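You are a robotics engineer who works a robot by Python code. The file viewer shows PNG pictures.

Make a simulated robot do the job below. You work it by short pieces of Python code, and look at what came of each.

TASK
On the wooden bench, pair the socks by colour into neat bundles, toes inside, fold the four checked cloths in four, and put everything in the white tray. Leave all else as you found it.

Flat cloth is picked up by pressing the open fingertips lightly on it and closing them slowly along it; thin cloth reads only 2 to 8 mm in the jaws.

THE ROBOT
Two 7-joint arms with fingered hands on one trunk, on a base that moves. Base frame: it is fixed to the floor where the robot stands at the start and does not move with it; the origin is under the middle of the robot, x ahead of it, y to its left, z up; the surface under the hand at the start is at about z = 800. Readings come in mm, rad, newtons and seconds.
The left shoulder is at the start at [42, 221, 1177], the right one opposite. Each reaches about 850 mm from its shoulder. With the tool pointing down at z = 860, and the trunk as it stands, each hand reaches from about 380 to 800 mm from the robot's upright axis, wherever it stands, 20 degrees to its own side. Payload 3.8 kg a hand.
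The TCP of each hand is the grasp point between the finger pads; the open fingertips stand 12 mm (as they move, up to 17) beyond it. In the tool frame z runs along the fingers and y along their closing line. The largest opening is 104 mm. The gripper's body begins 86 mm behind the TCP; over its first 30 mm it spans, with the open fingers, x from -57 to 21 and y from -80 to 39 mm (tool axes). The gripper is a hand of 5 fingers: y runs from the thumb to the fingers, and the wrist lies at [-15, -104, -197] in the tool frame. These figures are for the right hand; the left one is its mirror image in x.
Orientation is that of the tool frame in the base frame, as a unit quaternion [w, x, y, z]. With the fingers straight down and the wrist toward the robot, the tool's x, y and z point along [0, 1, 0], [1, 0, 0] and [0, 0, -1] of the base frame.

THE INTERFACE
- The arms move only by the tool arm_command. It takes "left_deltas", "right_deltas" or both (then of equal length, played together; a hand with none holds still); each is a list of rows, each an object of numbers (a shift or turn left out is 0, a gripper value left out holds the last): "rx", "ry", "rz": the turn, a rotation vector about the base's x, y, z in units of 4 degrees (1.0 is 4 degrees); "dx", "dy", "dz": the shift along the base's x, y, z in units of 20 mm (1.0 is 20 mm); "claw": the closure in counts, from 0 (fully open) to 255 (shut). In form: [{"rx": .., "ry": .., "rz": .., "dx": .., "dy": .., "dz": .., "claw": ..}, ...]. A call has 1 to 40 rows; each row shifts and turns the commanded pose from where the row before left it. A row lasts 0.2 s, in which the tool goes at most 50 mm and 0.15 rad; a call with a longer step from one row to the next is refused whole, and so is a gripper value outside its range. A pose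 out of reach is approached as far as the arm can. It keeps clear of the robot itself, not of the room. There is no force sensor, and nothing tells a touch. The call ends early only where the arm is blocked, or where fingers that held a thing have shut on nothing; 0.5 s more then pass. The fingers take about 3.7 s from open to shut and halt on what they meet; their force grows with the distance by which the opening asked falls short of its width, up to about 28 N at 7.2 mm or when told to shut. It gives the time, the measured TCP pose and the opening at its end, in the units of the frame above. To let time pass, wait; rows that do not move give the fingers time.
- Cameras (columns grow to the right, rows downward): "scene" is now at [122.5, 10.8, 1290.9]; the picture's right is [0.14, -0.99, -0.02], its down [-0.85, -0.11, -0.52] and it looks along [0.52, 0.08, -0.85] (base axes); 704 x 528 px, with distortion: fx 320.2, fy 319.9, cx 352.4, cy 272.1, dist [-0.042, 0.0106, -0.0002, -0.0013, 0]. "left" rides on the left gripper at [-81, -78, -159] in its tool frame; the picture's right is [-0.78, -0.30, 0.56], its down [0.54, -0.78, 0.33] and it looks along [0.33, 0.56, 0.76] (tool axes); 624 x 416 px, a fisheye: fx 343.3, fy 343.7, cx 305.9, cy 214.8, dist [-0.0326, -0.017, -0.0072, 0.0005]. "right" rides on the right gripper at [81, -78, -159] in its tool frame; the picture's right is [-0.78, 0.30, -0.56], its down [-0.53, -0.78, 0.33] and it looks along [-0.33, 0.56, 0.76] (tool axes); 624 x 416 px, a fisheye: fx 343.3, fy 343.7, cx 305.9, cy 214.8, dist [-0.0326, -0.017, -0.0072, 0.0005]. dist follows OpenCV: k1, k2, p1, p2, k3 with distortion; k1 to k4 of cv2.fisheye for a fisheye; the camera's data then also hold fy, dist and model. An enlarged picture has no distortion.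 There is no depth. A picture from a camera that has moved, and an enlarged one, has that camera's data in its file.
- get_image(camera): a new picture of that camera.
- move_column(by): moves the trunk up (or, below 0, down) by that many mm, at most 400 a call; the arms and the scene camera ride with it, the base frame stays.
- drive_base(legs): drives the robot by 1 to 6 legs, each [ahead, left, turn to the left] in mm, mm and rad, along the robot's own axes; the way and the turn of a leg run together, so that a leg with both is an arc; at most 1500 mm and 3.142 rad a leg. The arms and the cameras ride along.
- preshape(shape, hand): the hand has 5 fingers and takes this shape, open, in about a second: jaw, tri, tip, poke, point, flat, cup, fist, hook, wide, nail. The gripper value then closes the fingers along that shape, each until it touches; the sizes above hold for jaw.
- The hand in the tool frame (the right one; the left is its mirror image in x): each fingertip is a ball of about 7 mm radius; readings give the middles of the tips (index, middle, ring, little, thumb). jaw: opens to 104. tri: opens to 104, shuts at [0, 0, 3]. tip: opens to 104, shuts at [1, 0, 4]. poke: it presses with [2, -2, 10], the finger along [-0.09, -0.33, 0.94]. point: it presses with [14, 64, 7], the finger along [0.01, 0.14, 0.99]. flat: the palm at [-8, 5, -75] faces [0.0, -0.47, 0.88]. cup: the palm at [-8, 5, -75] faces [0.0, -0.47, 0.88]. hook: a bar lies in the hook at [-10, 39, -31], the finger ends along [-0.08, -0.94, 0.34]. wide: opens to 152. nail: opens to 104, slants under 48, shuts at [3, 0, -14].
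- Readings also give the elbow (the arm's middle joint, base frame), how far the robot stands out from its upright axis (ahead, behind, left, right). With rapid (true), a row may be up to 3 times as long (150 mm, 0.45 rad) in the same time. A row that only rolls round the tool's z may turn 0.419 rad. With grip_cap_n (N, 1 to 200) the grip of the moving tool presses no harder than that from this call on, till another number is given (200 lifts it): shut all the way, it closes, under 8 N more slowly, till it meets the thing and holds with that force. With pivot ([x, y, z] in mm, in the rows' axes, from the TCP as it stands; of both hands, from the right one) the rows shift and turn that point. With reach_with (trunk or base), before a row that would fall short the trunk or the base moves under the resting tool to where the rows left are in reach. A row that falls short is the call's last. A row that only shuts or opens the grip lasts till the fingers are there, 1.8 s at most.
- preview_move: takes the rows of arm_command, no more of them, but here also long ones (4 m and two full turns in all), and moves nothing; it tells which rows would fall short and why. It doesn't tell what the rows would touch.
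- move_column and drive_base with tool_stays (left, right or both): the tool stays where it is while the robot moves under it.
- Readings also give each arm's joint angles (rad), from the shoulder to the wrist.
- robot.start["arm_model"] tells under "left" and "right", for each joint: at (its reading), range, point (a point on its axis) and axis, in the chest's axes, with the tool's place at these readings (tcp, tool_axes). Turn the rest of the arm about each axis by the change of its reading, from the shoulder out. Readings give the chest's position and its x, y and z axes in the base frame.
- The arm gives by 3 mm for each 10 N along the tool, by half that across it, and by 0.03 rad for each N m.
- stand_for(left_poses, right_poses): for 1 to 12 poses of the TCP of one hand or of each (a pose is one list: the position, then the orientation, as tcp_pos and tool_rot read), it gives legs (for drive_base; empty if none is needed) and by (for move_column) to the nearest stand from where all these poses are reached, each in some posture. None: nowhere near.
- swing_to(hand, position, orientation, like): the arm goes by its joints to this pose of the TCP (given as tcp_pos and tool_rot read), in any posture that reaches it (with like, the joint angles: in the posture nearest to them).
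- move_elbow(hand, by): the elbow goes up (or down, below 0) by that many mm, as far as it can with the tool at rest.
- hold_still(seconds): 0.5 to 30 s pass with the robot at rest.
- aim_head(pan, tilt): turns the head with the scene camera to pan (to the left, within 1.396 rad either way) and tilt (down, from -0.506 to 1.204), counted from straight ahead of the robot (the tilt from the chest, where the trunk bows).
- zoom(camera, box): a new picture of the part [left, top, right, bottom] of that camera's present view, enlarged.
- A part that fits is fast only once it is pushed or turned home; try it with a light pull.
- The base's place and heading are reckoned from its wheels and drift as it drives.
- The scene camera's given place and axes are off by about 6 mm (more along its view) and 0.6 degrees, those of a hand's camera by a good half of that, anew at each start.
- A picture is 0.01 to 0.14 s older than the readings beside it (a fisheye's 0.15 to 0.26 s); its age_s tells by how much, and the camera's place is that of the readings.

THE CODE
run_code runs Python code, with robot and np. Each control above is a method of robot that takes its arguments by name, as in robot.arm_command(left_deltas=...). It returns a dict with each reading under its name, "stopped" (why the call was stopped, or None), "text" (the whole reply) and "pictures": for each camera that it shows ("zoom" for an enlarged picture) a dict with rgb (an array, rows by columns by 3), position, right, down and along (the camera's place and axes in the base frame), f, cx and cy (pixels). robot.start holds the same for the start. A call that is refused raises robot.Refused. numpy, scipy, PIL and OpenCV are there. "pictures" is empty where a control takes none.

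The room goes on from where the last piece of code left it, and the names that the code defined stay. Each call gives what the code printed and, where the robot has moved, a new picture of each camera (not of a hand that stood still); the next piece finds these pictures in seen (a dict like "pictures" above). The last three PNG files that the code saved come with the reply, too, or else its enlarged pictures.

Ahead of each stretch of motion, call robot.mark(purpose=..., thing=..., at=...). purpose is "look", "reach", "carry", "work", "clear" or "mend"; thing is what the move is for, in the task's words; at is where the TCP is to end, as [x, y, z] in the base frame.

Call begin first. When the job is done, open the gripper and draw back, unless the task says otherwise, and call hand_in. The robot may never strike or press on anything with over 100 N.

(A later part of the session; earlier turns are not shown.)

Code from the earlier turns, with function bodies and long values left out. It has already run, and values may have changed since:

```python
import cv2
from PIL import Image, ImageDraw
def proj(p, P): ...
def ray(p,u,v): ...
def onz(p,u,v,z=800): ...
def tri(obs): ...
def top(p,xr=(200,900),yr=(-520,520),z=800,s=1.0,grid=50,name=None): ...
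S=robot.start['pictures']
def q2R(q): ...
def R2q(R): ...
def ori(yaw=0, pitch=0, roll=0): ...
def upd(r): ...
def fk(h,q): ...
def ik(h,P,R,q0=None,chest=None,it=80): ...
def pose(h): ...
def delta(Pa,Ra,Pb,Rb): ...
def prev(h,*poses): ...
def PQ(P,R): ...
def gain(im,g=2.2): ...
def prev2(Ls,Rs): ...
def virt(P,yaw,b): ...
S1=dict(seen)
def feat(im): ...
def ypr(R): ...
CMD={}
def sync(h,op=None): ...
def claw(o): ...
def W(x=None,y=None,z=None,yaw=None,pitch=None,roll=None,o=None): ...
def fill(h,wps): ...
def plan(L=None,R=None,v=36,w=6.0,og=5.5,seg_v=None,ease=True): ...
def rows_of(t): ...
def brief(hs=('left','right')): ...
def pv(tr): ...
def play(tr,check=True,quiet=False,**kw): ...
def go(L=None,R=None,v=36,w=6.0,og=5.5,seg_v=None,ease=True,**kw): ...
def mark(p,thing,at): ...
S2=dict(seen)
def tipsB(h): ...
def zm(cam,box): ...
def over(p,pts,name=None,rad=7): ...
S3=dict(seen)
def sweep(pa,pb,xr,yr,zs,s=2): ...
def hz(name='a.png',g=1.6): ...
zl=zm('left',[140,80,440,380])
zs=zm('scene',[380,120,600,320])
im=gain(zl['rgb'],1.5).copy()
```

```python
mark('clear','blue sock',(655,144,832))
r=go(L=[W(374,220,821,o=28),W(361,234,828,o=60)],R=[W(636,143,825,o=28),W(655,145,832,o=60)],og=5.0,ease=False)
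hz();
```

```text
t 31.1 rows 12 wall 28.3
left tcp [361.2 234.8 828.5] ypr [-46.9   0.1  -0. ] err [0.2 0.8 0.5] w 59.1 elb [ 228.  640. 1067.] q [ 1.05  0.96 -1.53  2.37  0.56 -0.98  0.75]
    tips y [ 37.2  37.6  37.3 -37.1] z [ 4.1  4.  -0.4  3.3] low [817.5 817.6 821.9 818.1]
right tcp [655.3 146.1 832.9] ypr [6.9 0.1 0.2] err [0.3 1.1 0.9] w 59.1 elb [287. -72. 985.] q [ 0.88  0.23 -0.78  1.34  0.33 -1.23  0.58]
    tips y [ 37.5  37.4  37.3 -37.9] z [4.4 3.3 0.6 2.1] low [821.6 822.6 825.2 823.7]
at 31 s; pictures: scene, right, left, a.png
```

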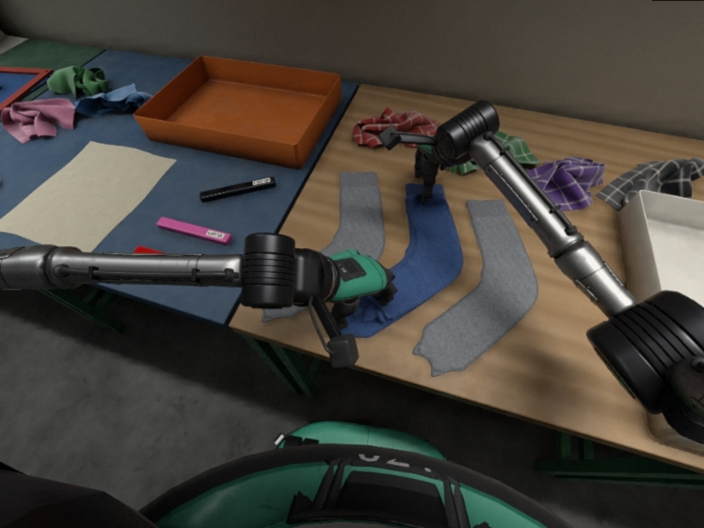

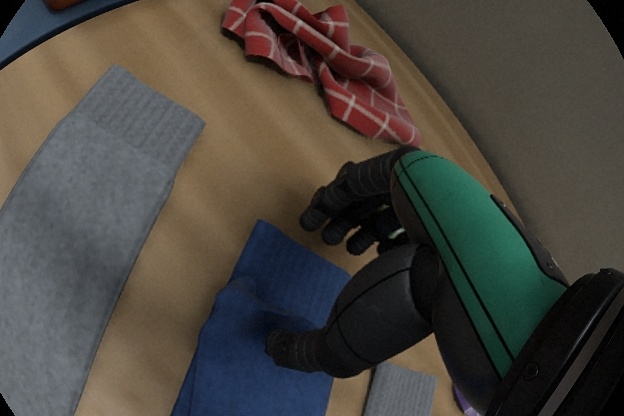

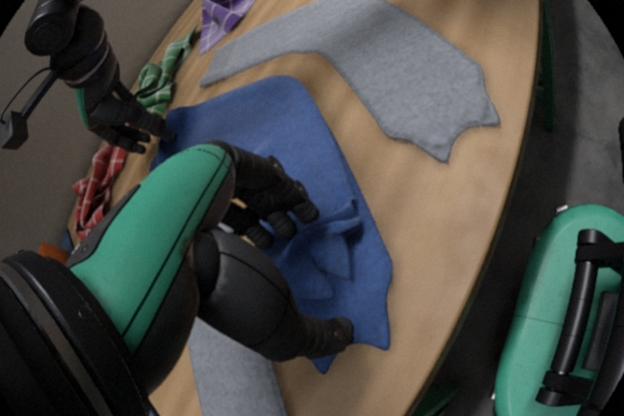

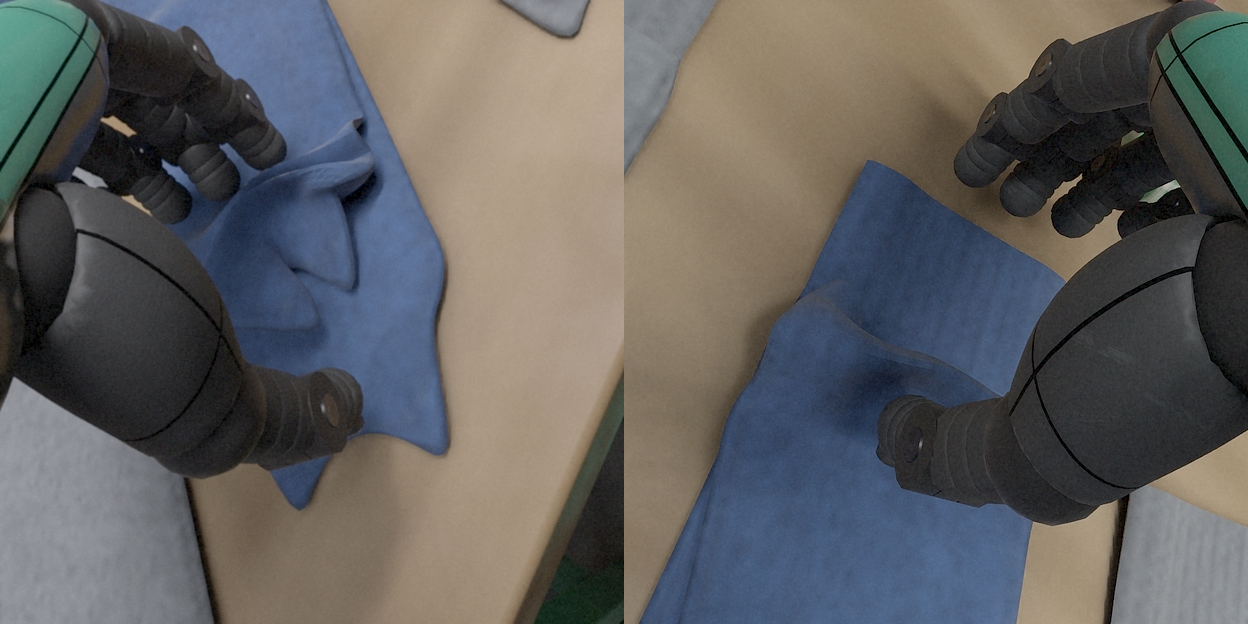

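```python
def topz(cam,c,half=90,z=806,s=3.3,tips=None,g=1.5,pic=None,grid=20):
    if pic is None:
        base=robot.get_image(camera=cam)['pictures'][cam]
        cs=np.array([[c[0]+a*half,c[1]+b*half,z] for a in(-1,0,1) for b in(-1,0,1)])
        uv=proj(base,cs); H,Wd=base['rgb'].shape[:2]
        uv=uv[(uv[:,0]>-5000)]
        lo=np.clip(uv.min(0)-5,0,[Wd-30,H-30]); hi=np.clip(uv.max(0)+5,lo+20,[Wd,H])
        pic=zm(cam,[lo[0],lo[1],hi[0],hi[1]])
    xr=(c[0]-half,c[0]+half); yr=(c[1]-half,c[1]+half)
    im=top({**pic,'rgb':gain(pic['rgb'],g)},xr,yr,z,s,grid=grid)
    for X in (tips if tips is not None else []):
        cv2.circle(im,(int((yr[1]-X[1])*s),int((xr[1]-X[0])*s)),int(7*s),(255,0,0),1)
    return im
def sv(name,*ims):
    H=max(i.shape[0] for i in ims)
    Image.fromarray(np.hstack([np.pad(i,((0,H-i.shape[0]),(0,4),(0,0))) for i in ims])).save(name)
sv('a.png',topz('left',(360,230),z=804,tips=tipsB('left')),topz('right',(640,140),z=809,tips=tipsB('right')))
```

```text
at 32 s; pictures: a.png
```

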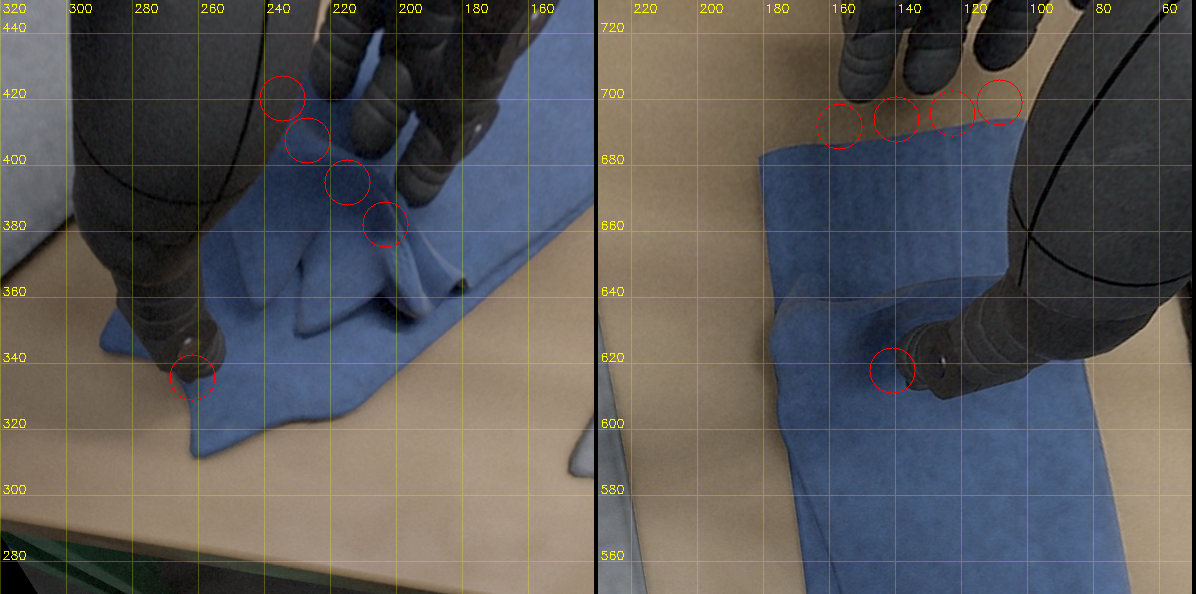

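```python
mark('reach','blue socks, toes and cuffs',(389,205,812))
r=go(L=[W(368,227,823,-47,1.5),W(369,226,811,pitch=2)],R=[W(643,143,826),W(641,143,815)],seg_v=[10,7])
hz();
```

```text
t 33.4 rows 5 wall 12.7
left tcp [368.8 226.3 812.5] ypr [-47.    1.8  -0.2] err [-0.2  0.3  1.5] w 60.2 elb [ 231.  634. 1060.] q [ 1.04  0.94 -1.56  2.31  0.49 -0.92  0.77]
    tips y [ 37.2  37.6  37.3 -38.5] z [ 4.1  4.  -0.4  3.3] low [802.6 802.6 807.  801. ]
right tcp [641.  143.5 816. ] ypr [6.9 0.1 0.2] err [0.  0.5 1. ] w 59.4 elb [276. -79. 974.] q [ 0.83  0.26 -0.79  1.38  0.3  -1.21  0.6 ]
    tips y [ 37.5  37.4  37.3 -38. ] z [4.4 3.3 0.6 2.7] low [804.7 805.7 808.3 806.2]
at 34 s; pictures: scene, right, left, a.png
```

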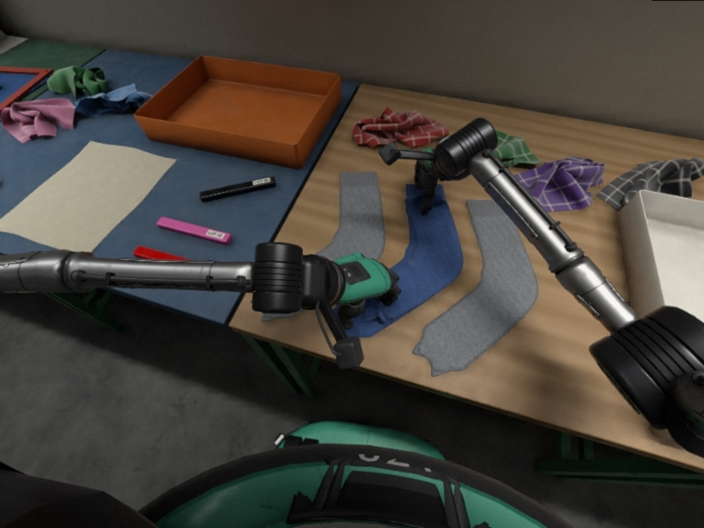

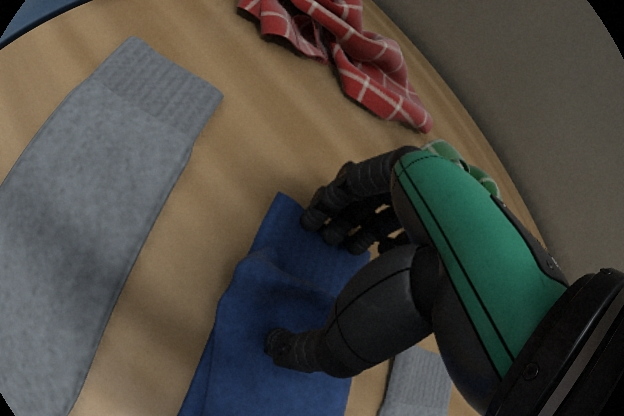

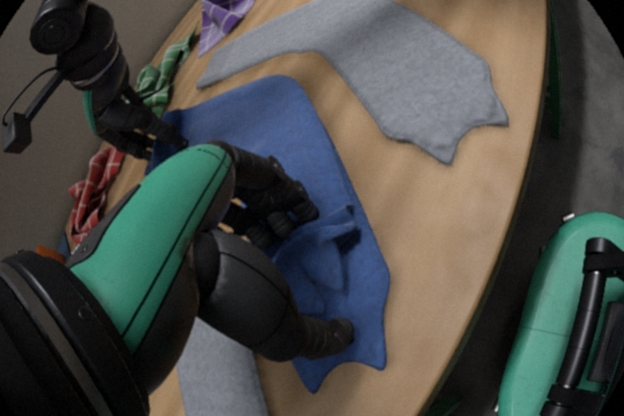

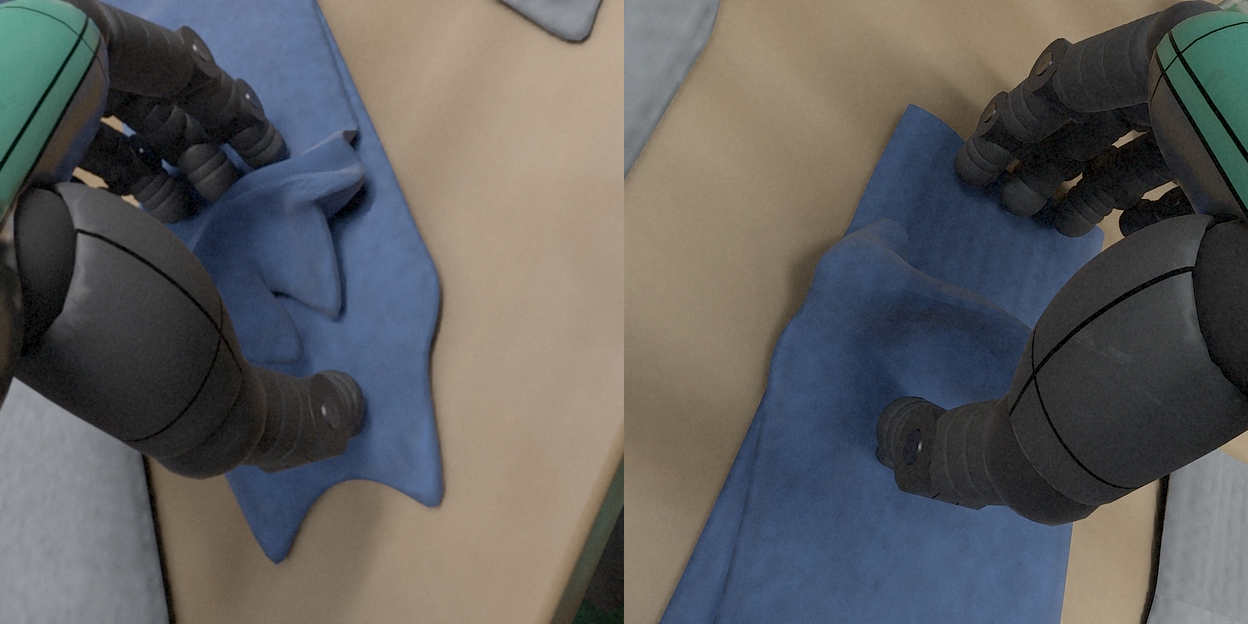

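```python
r=go(L=[W(372,223,810,o=51),W(387,207,810,o=0)],R=[W(637,142.5,813.5,o=51),W(615,140,813.5,o=0)],og=4.5,ease=False)
hz();
```

```text
t 37.6 rows 14 wall 45.7
left tcp [386.9 208.4 811.9] ypr [-47.    2.1  -0.2] err [-0.1  1.4  1.9] w 11.9 elb [ 246.  617. 1052.] q [ 1.05  0.85 -1.54  2.24  0.52 -0.93  0.76]
    tips y [13.7 12.1 10.4 -1.5] z [ 3.3  3.3  0.2 -1. ] low [802.1 802.  805.  805.9]
right tcp [614.7 141.3 815.2] ypr [6.9 0.2 0.2] err [-0.3  1.3  1.7] w 5.4 elb [260. -93. 963.] q [ 0.76  0.3  -0.79  1.52  0.28 -1.26  0.64]
    tips y [ 6.8 11.2  5.9 -3.3] z [ 2.6  3.4 -0.1  0. ] low [805.7 804.8 808.2 808.2]
at 38 s; pictures: scene, right, left, a.png
```

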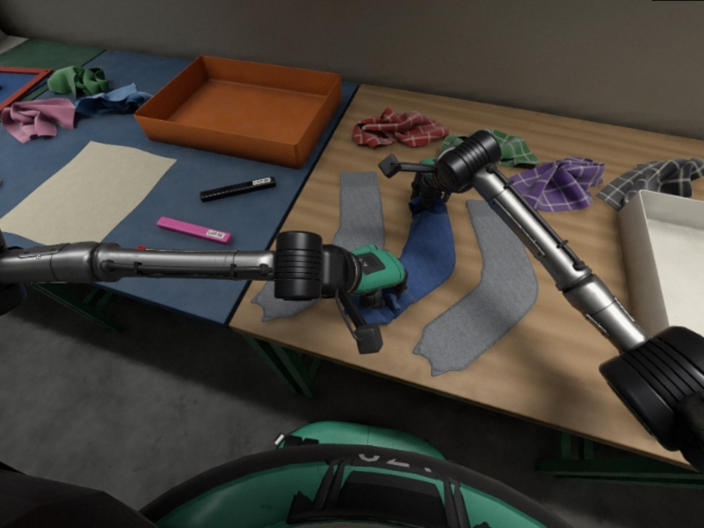

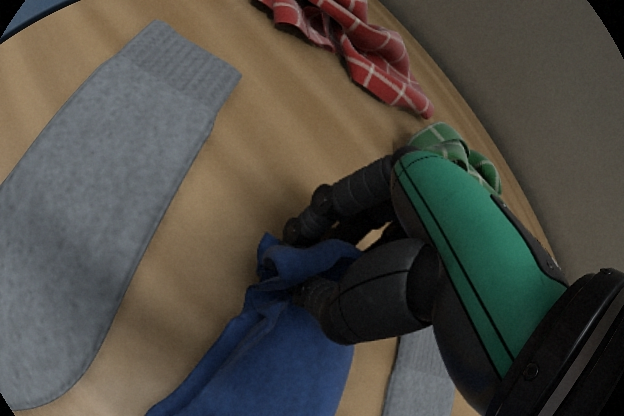

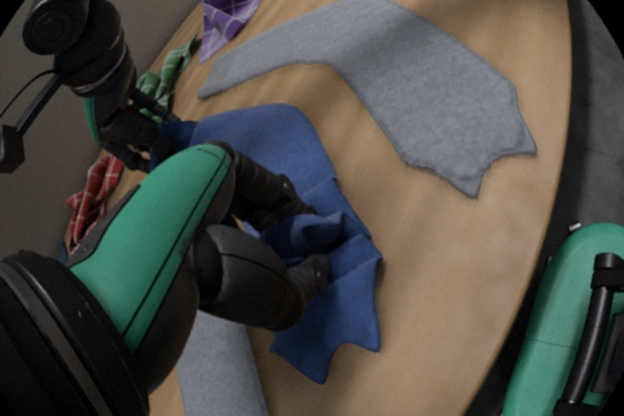

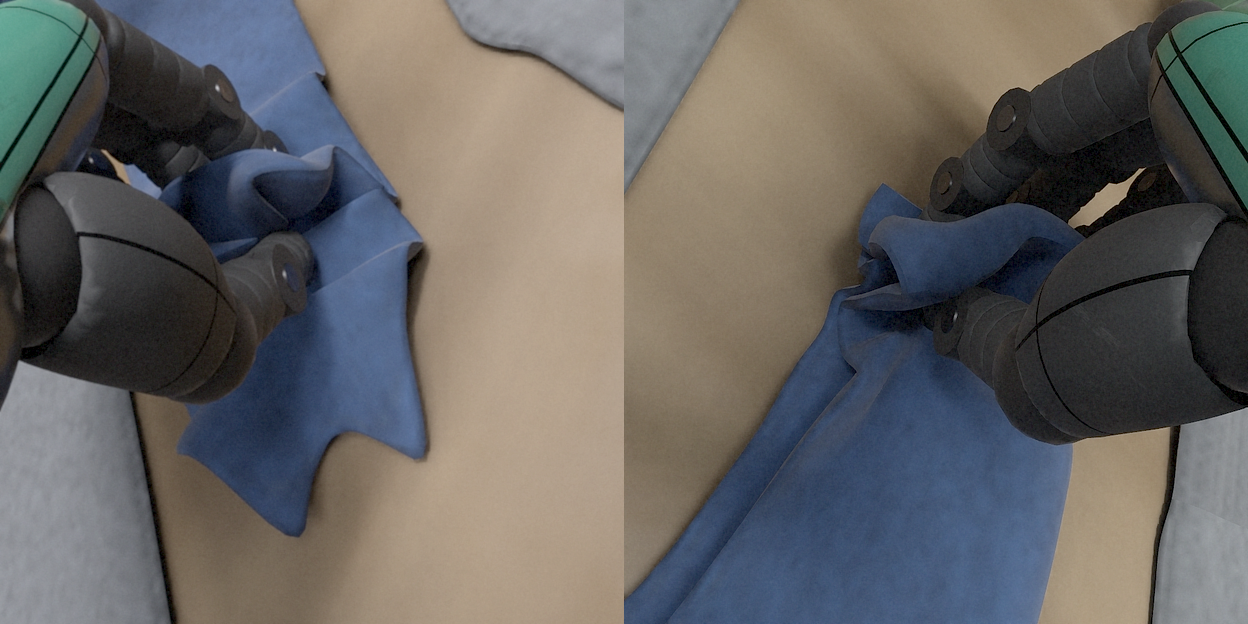

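```python
mark('work','blue socks, fold toes in',(495,118,835))
r=go(L=[W(394,200,845),W(415,182,868)],v=15)
sv('b.png',topz('scene',(490,160),half=200,z=806,s=1.6,grid=50),gain(zm('left',[200,120,500,416])['rgb'],1.6))
```

```text
t 39.5 rows 6 wall 28.0
left tcp [415.2 182.3 868.7] ypr [-47.    1.9  -0.1] err [0.2 0.3 0.7] w 8.1 elb [ 280.  595. 1070.] q [ 1.19  0.75 -1.47  2.21  0.71 -1.04  0.73]
    tips y [15.7  9.9  6.8  1. ] z [ 4.7  2.9  0.4 -1.8] low [857.5 859.1 861.5 863.5]
at 40 s; pictures: scene, right, left, b.png
```

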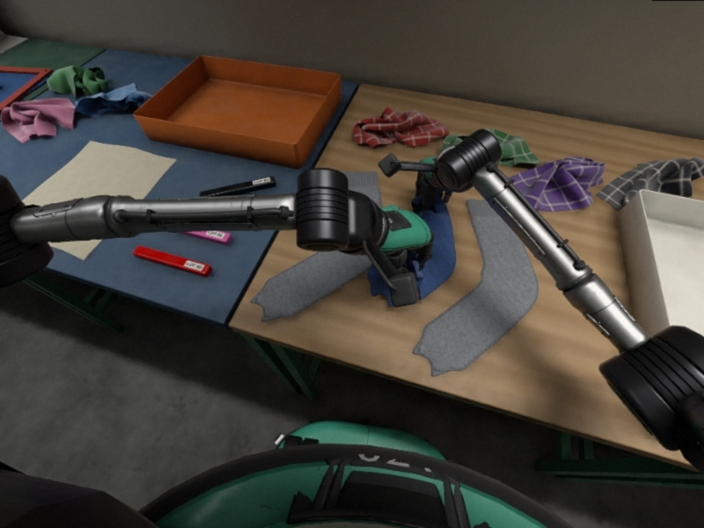

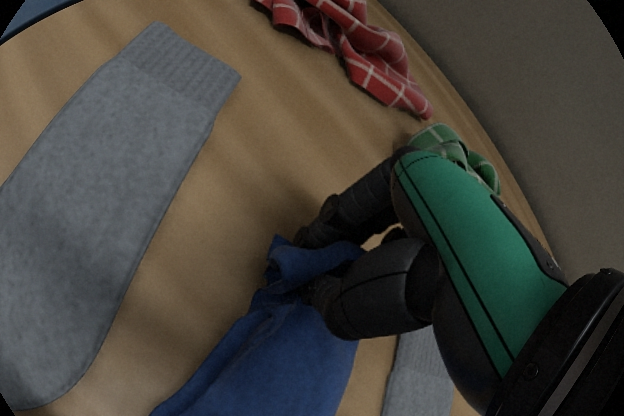

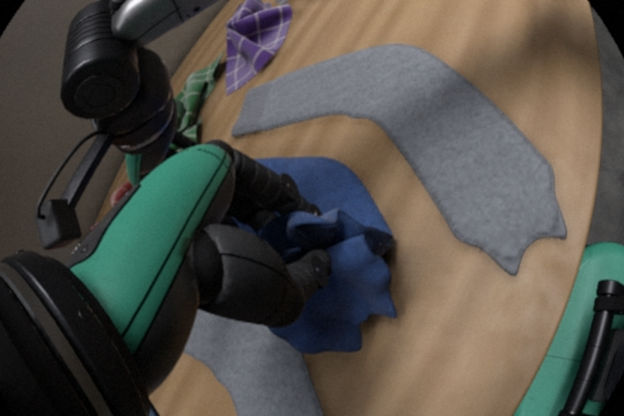

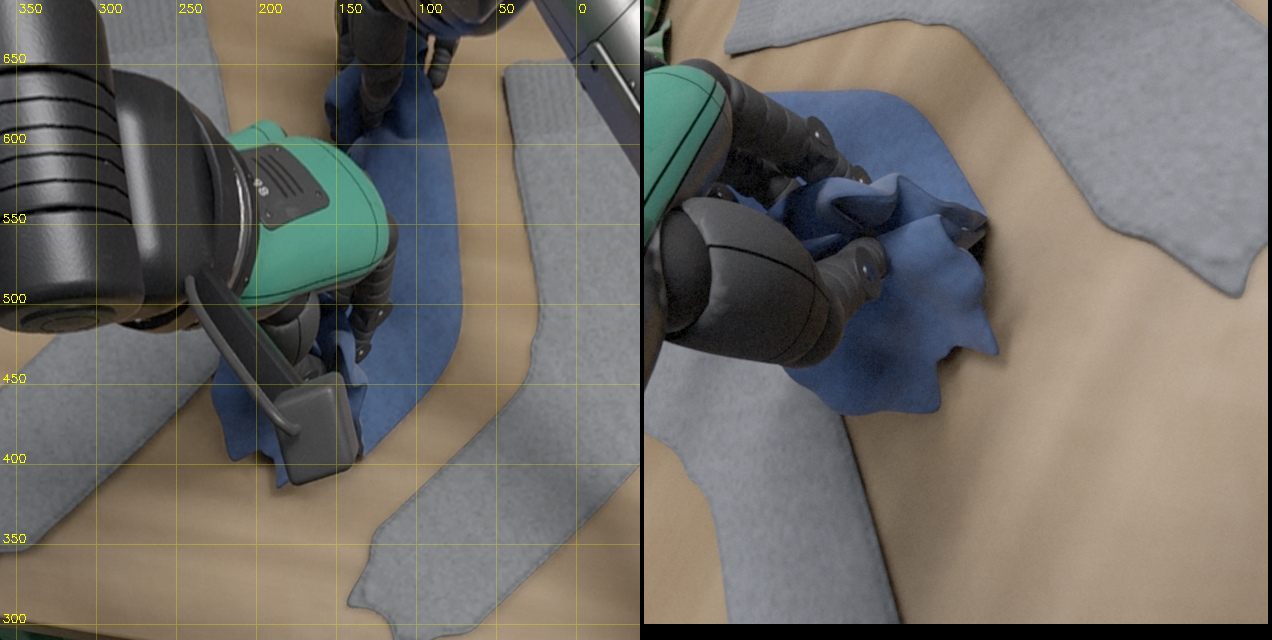

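```python
mark('clear','blue socks, cuffs',(648,144,814))
r=go(R=[W(617,140.3,813.5,o=12),W(648,144,813.5,o=72)],og=4.5,ease=False)
hz();
```

```text
t 43.8 rows 16 wall 54.6
right tcp [647.8 145.1 815. ] ypr [ 6.9 -0.2  0.2] err [-0.2  1.1  1.5] w 74.2 elb [280. -73. 976.] q [ 0.84  0.23 -0.78  1.34  0.31 -1.2   0.59]
    tips y [ 42.9  43.   42.8 -45.5] z [3.5 3.4 1.  3.4] low [804.4 804.5 806.8 804.7]
at 44 s; pictures: scene, right, a.png
```

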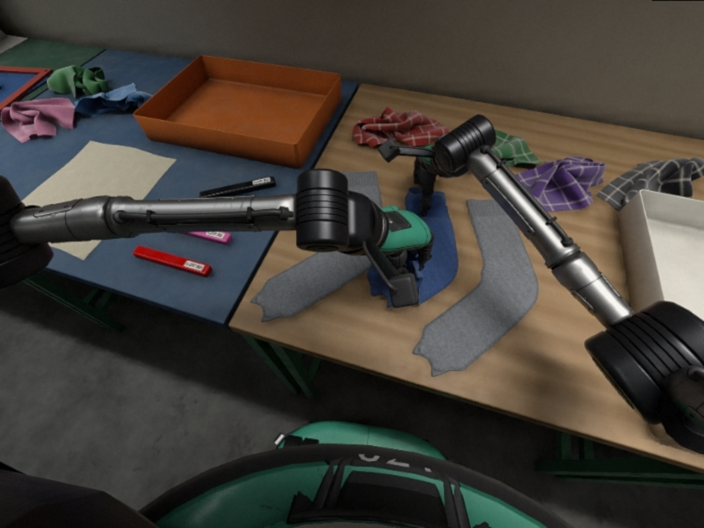

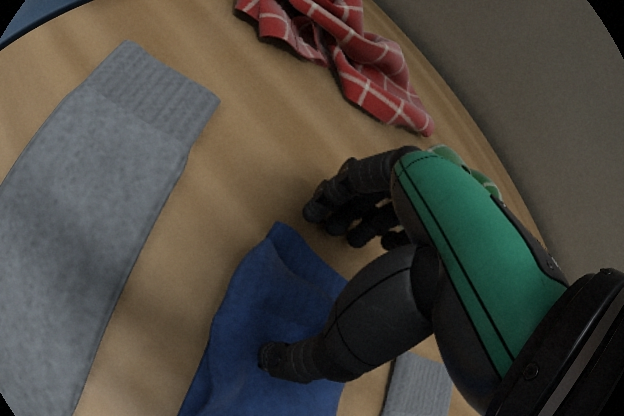

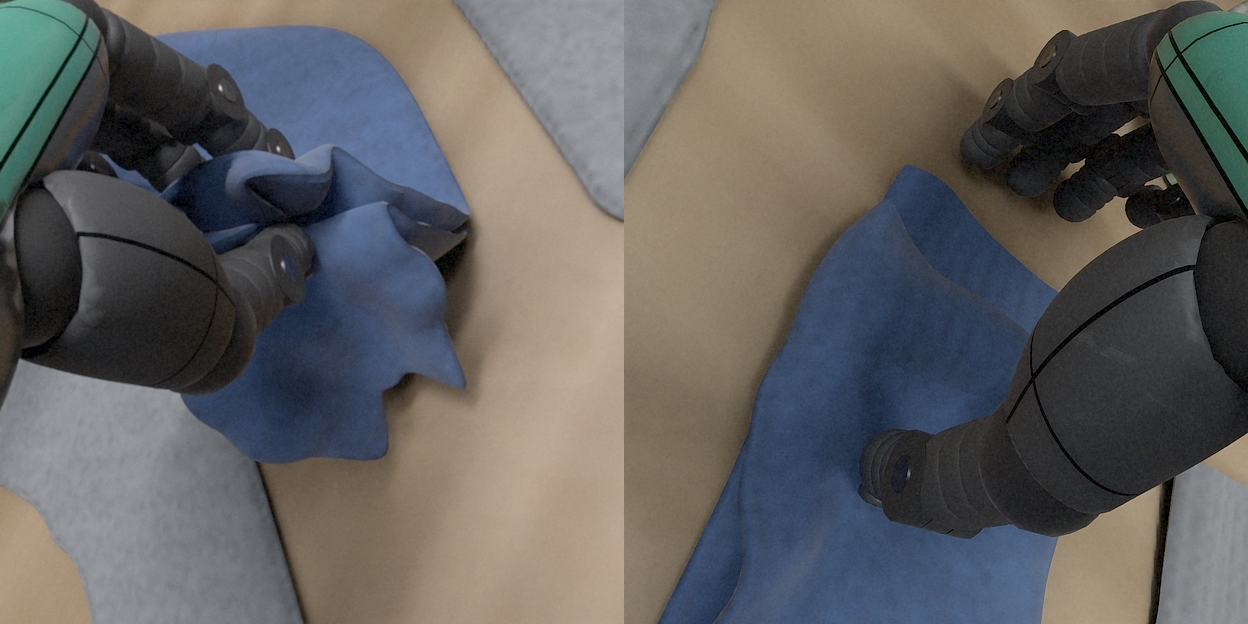

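```python
mark('work','blue socks, fold toes in',(580,130,838))
r=go(R=[W(640,138,860),W(585,20,910),W(520,-110,930)],v=36)
sv('b.png',topz('right',(560,130),half=160,z=809,s=2,grid=50))
```

```text
t 46.5 rows 11 wall 24.7
right tcp [ 519.9 -108.9  931.6] ypr [ 7.3 -0.  -0.2] err [-0.1  1.1  1.6] w 72.4 elb [ 134. -273. 1034.] q [ 0.34  1.03 -0.16  2.07  0.89 -1.31  0.4 ]
    tips y [ 42.9  43.   42.8 -44.3] z [3.5 3.4 1.  3. ] low [921.1 921.2 923.7 921.6]
at 46 s; pictures: scene, right, b.png
```

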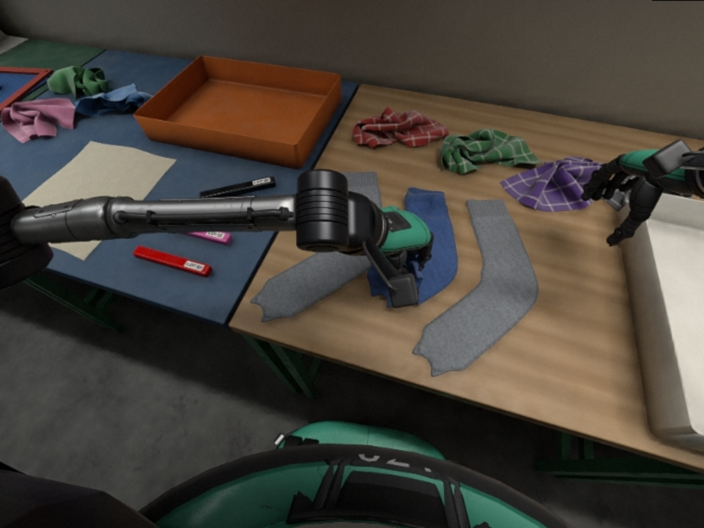

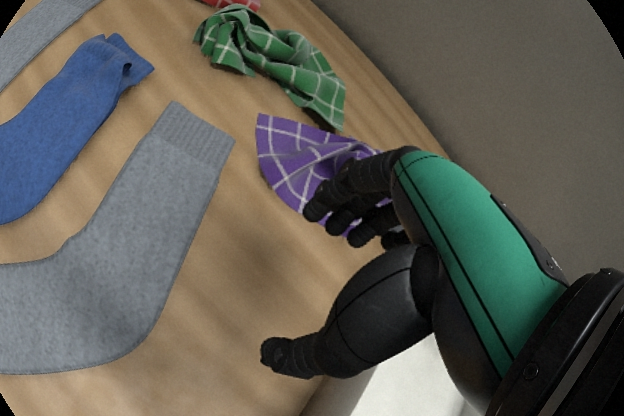

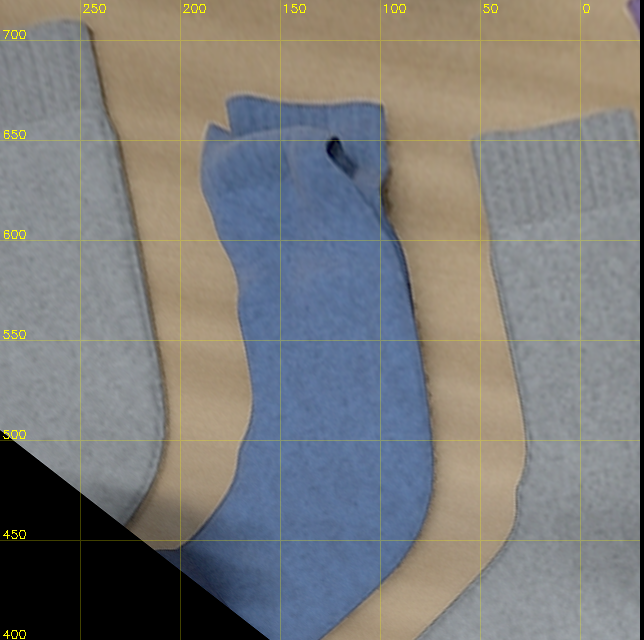

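```python
r=go(L=[W(445,156,900,-35,0),W(492,128,912,-18,0),W(545,124,888,-2,0),W(577,128,838,6,0)],v=22)
sv('b.png',topz('scene',(540,130),half=160,z=806,s=2,grid=50),gain(zm('right',[0,0,260,260])['rgb'],1.5))
```

```text
t 49.3 rows 12 wall 29.3
left tcp [576.9 128.2 837.1] ypr [ 6.2 -0.2 -0.2] err [-0.1  0.2 -0.9] w 7.3 elb [ 337.  433. 1052.] q [ 1.22  0.16 -1.43  1.41  0.49 -1.42  1.39]
    tips y [14.3 10.   6.3  1.2] z [ 4.8  2.2 -0.1 -1.5] low [825.3 827.8 830.1 831.6]
at 49 s; pictures: scene, left, b.png
```

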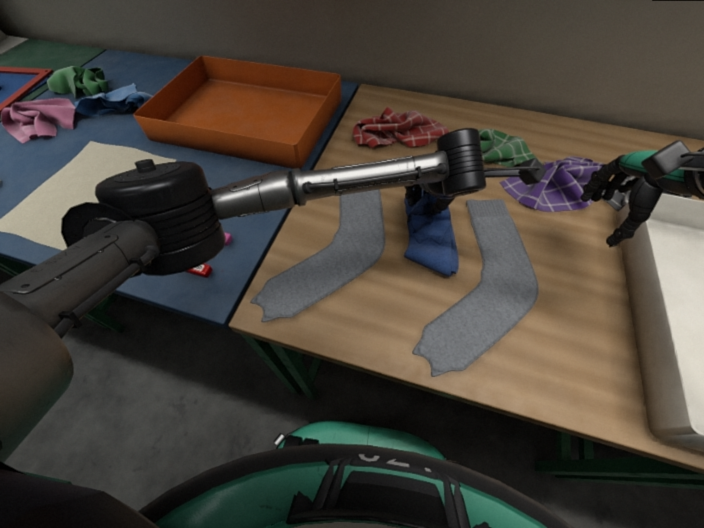

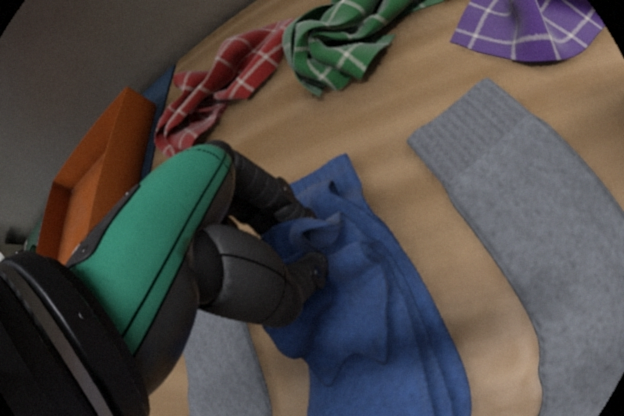

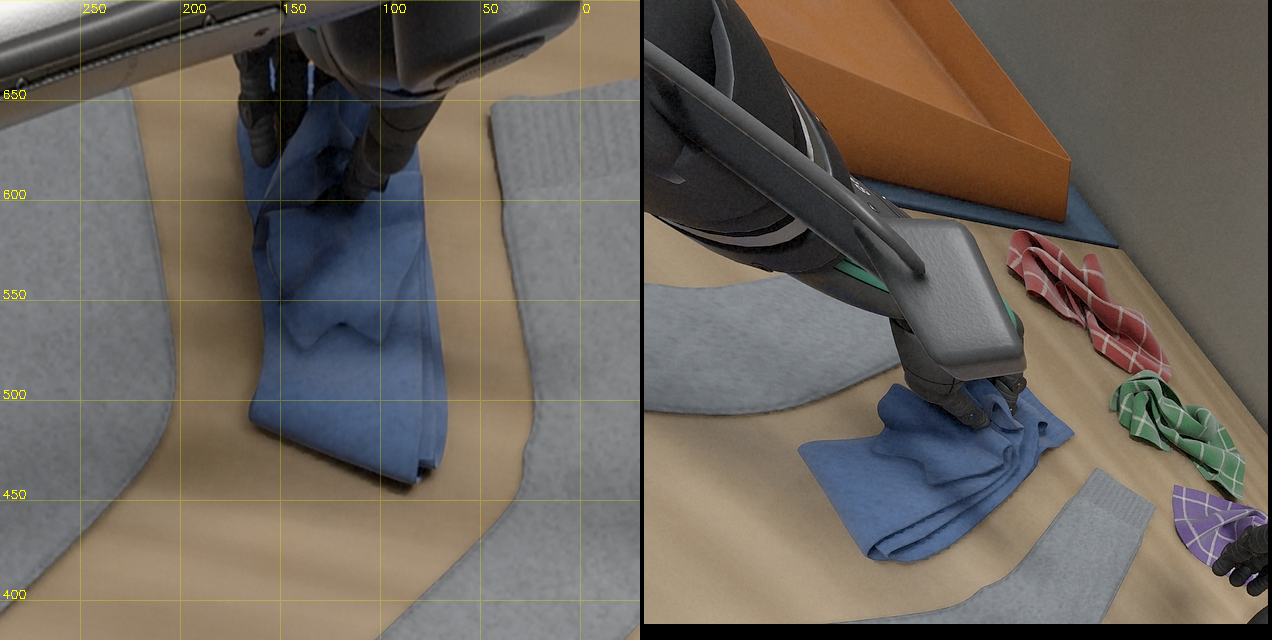

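```python
mark('reach','blue socks, heel end',(482,123,850))
r=go(L=[W(577,128,834,o=14),W(577,128,840,o=36),W(560,127,878,0,0,0,40),W(500,122,872,-15,3),W(480,121,850,-20,5)],seg_v=[None,None,25,30,20])
sv('b.png',topz('left',(500,125),half=100,z=808,s=3,tips=tipsB('left')),gain(zm('right',[0,0,260,260])['rgb'],1.5))
```

```text
t 53.2 rows 14 wall 36.1
left tcp [479.4 120.7 850.2] ypr [-20.    4.9  -0.2] err [-0.6 -0.3  0.2] w 38.3 elb [ 321.  502. 1045.] q [ 1.19  0.4  -1.52  1.91  0.42 -1.31  1.24]
    tips y [ 26.9  26.5  26.7 -27.7] z [ 3.7  3.9 -0.2  3. ] low [841.8 841.5 845.6 837.9]
at 53 s; pictures: scene, left, b.png
```

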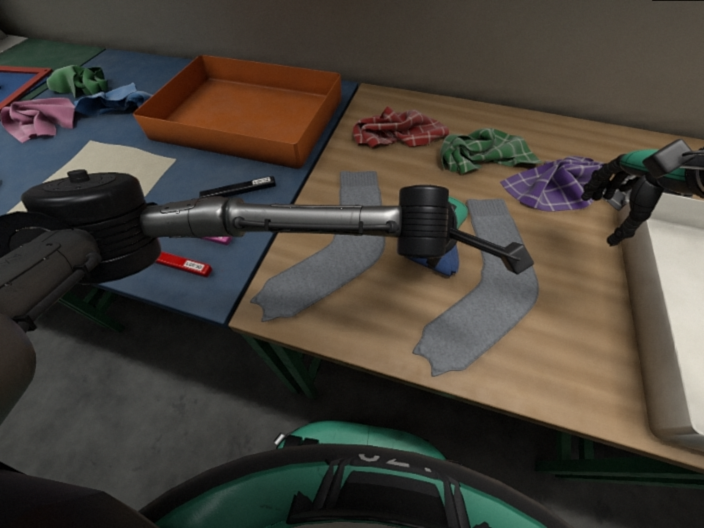

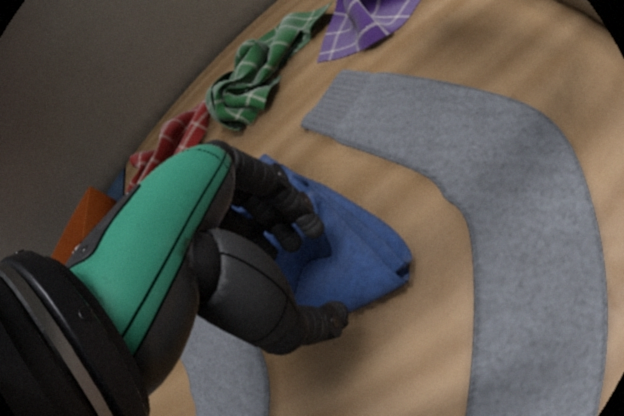

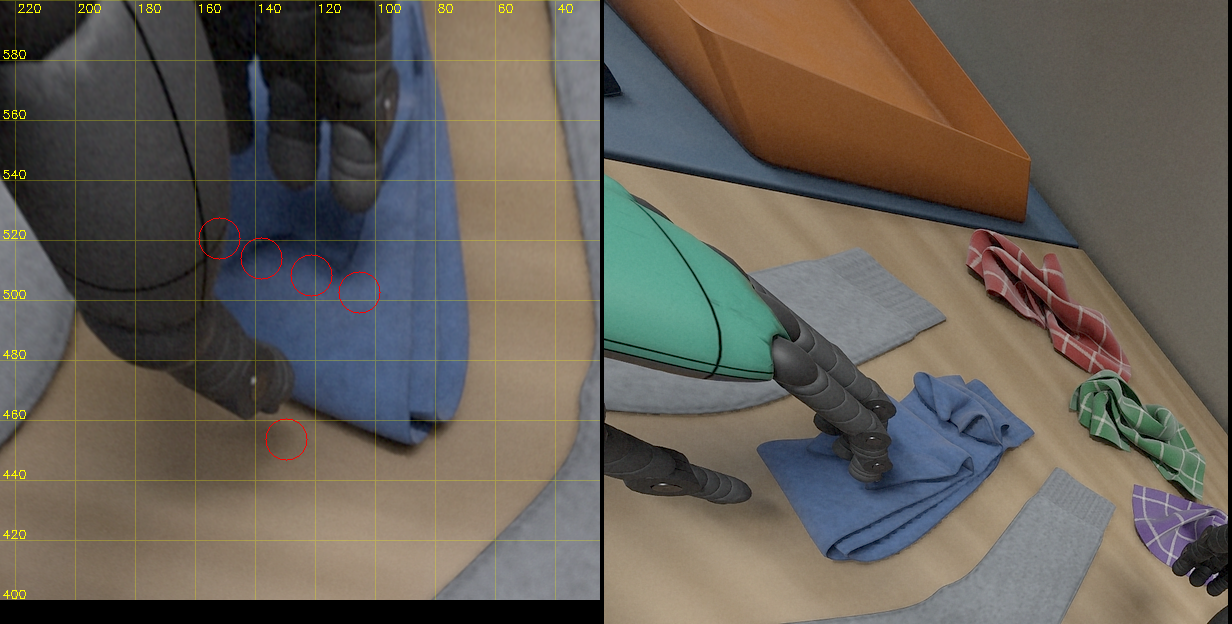

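```python
def hd(yaw): return np.array([np.cos(np.radians(yaw)),np.sin(np.radians(yaw)),0])
def close(spec,rate=4.6,lag=1,**kw):
    # spec: {hand:k}; k=+1 fingers stand still, -1 thumb stands still, 0 symmetric
    n=int(np.ceil(max(CMD[h][6] for h in spec)/rate)); tr={}
    for h,k in spec.items():
        c=CMD[h].copy(); o0=c[6]; t=np.tile(c,(n+lag+1,1))
        for i in range(n+lag+1):
            t[i,6]=o0*max(0,1-i/n); f=np.clip((i-lag)/n,0,1)
            t[i,:3]=c[:3]+hd(c[3])*k*0.5*min(o0*f,max(o0-4,0))
        tr[h]=t
    return play(tr,**kw)
r=go(L=[W(477,122,822),W(476,122,810)],seg_v=[18,8])
r=close({'left':1})
sv('b.png',gain(zm('left',[200,150,450,400])['rgb'],1.6),gain(zm('right',[0,0,220,220])['rgb'],1.5))
```

```text
t 54.6 rows 5 wall 12.2
left tcp [476.8 122.1 813.6] ypr [-19.9   5.3  -0.2] err [0.8 0.1 3.6] w 39.4 elb [ 313.  502. 1033.] q [ 1.14  0.39 -1.57  1.86  0.34 -1.24  1.28]
    tips y [ 25.7  25.8  26.7 -27.7] z [ 4.4  2.  -0.2  3. ] low [804.6 807.  809.2 801.1]
t 57.2 rows 10 wall 41.5
left tcp [492.3 115.4 814.1] ypr [-20.    5.1  -0.2] err [-0.6 -0.4  4.1] w 11.1 elb [ 317.  493. 1034.] q [ 1.15  0.36 -1.55  1.79  0.36 -1.21  1.25]
    tips y [13.5 12.9  8.9 -1.5] z [ 4.2  2.8  0.8 -0.4] low [804.2 805.4 807.  807.4]
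at 57 s; pictures: scene, left, b.png
```

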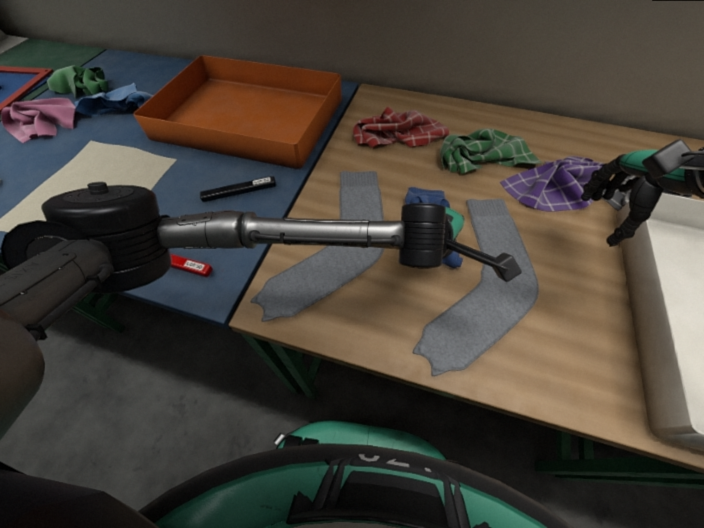

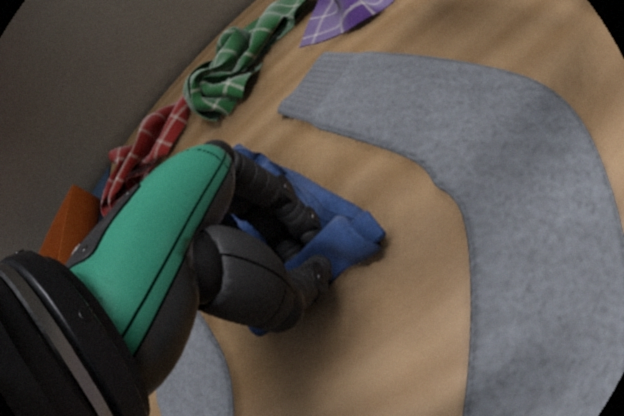

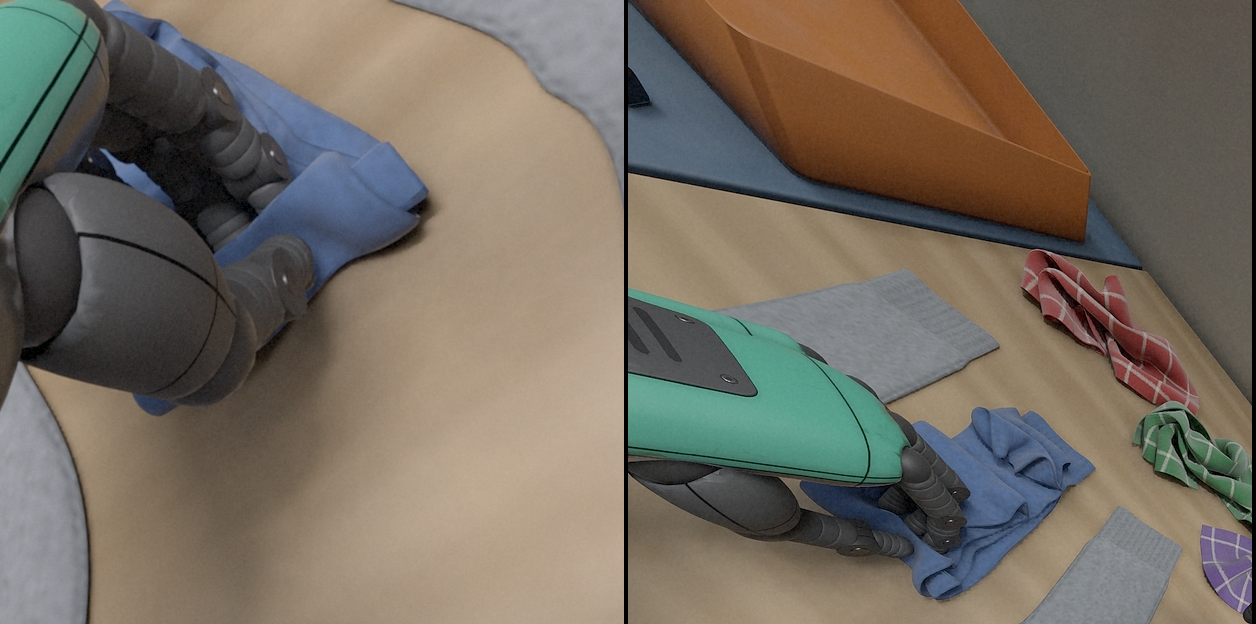

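```python
mark('work','blue socks, fold over the toes',(640,134,848))
r=go(L=[W(505,117,850,-15,2),W(545,122,884,-2,-4),W(595,128,886,12,-10),W(640,134,848,22,-14)],v=20)
sv('b.png',topz('scene',(600,130),half=120,z=815,s=2.5,grid=50),gain(zm('right',[20,0,220,200])['rgb'],1.5))
```

```text
t 60.2 rows 12 wall 39.0
left tcp [640.5 134.2 848.2] ypr [ 21.8 -13.9  -0.1] err [0.5 0.2 0.2] w 4.6 elb [ 347.  354. 1098.] q [ 1.38 -0.12 -1.37  0.74  0.81 -1.37  1.28]
    tips y [14.1 10.3  5.7 -1.1] z [4.9 4.4 1.  0.8] low [833.1 834.4 838.8 840.7]
at 61 s; pictures: scene, left, b.png
```

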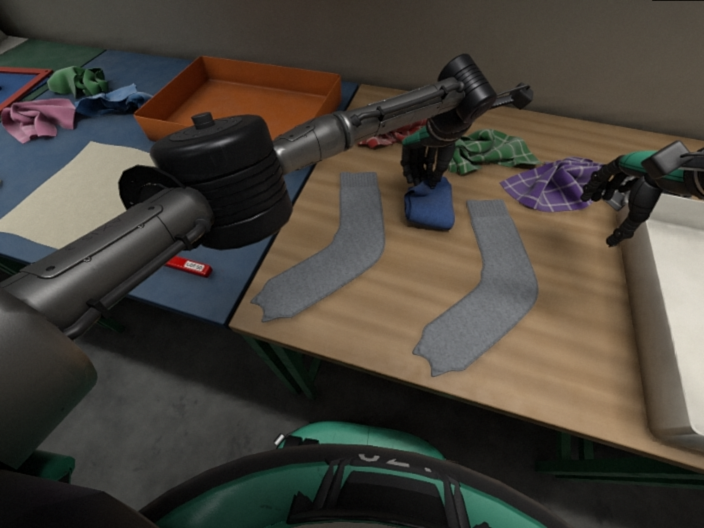

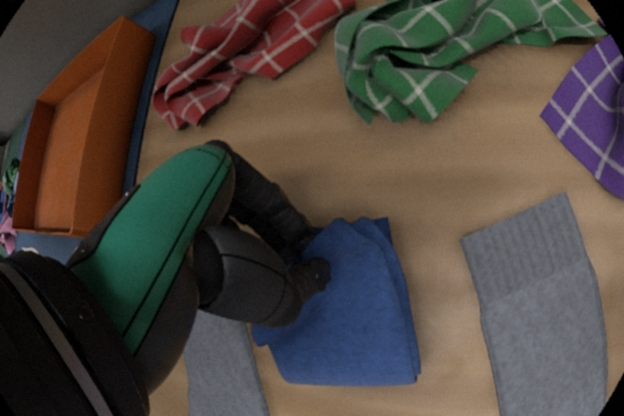

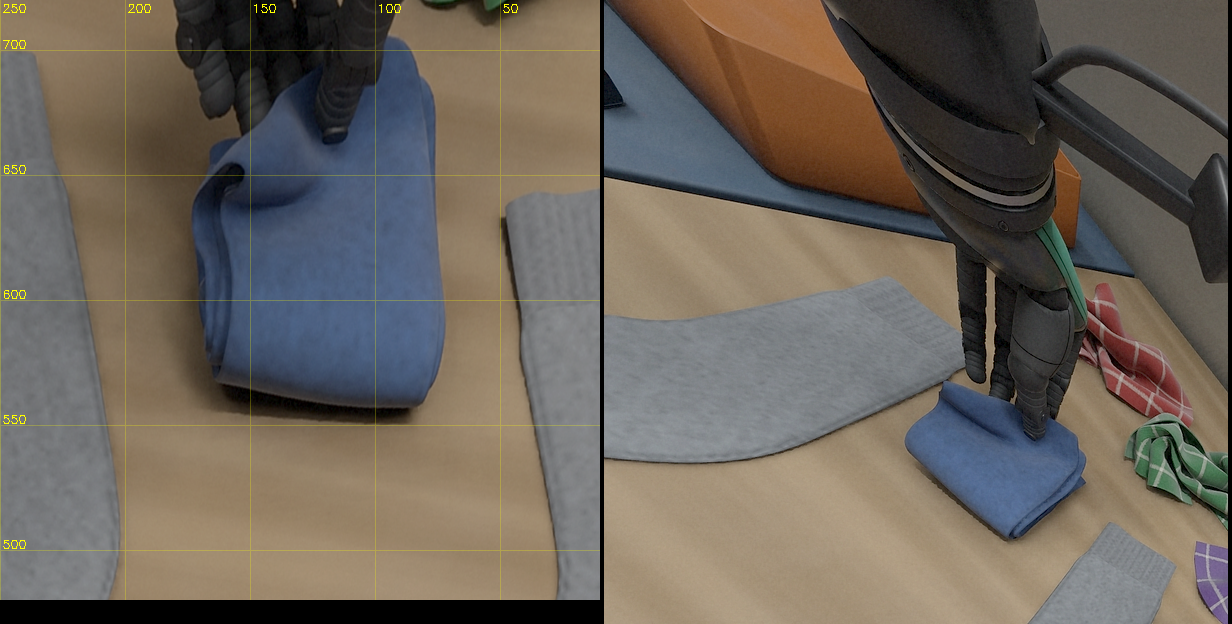

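```python
mark('clear','blue sock bundle',(420,370,900))
r=go(L=[W(643,135,842,o=12),W(648,137,846,o=36),W(640,150,895,15,-8,0,42),W(520,290,915,-20,0,0,44),W(400,375,880,-45,0,0,44)],seg_v=[None,None,25,40,36])
for nm,o in {'far-left rim':[(S['scene'],531,170),(S1['scene'],640,191),(S2['left'],180,79),(S3['left'],156,56)],
 'near-left rim':[(S['scene'],525,385),(S1['scene'],688,432),(S2['left'],508,86),(S3['left'],480,40)]}.items(): print(nm,tri(o))
sv('a.png',cv2.resize(gain(S['scene']['rgb'],1.2)[130:500,470:704],None,fx=2,fy=2),cv2.resize(S1['scene']['rgb'][130:500,570:704],None,fx=2,fy=2),cv2.resize(S2['left']['rgb'][0:200,150:560],None,fx=1.5,fy=1.5))
sv('b.png',topz('scene',(600,130),half=120,z=815,s=2.5,grid=50),gain(zm('right',[20,0,220,200])['rgb'],1.5))
```

```text
t 65.2 rows 20 wall 30.0
left tcp [400.1 375.1 879.5] ypr [-45.    0.1  -0. ] err [ 0.1  0.1 -0.5] w 43.5 elb [ 130.  704. 1154.] q [ 1.28  1.46 -1.53  2.38  1.12 -0.72  0.25]
    tips y [ 27.7  28.9  29.1 -30.1] z [ 4.3  4.  -1.1  2.9] low [868.3 868.5 873.6 869.5]
far-left rim (array([ 656.2, -263.9,  864.8]), array([2.5, 1.5, 3.4, 3. ]))
near-left rim (array([ 236.7, -198.7,  851.3]), array([6.1, 1.9, 8.5, 8.4]))
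at 65 s; pictures: scene, left, a.png, b.png
```

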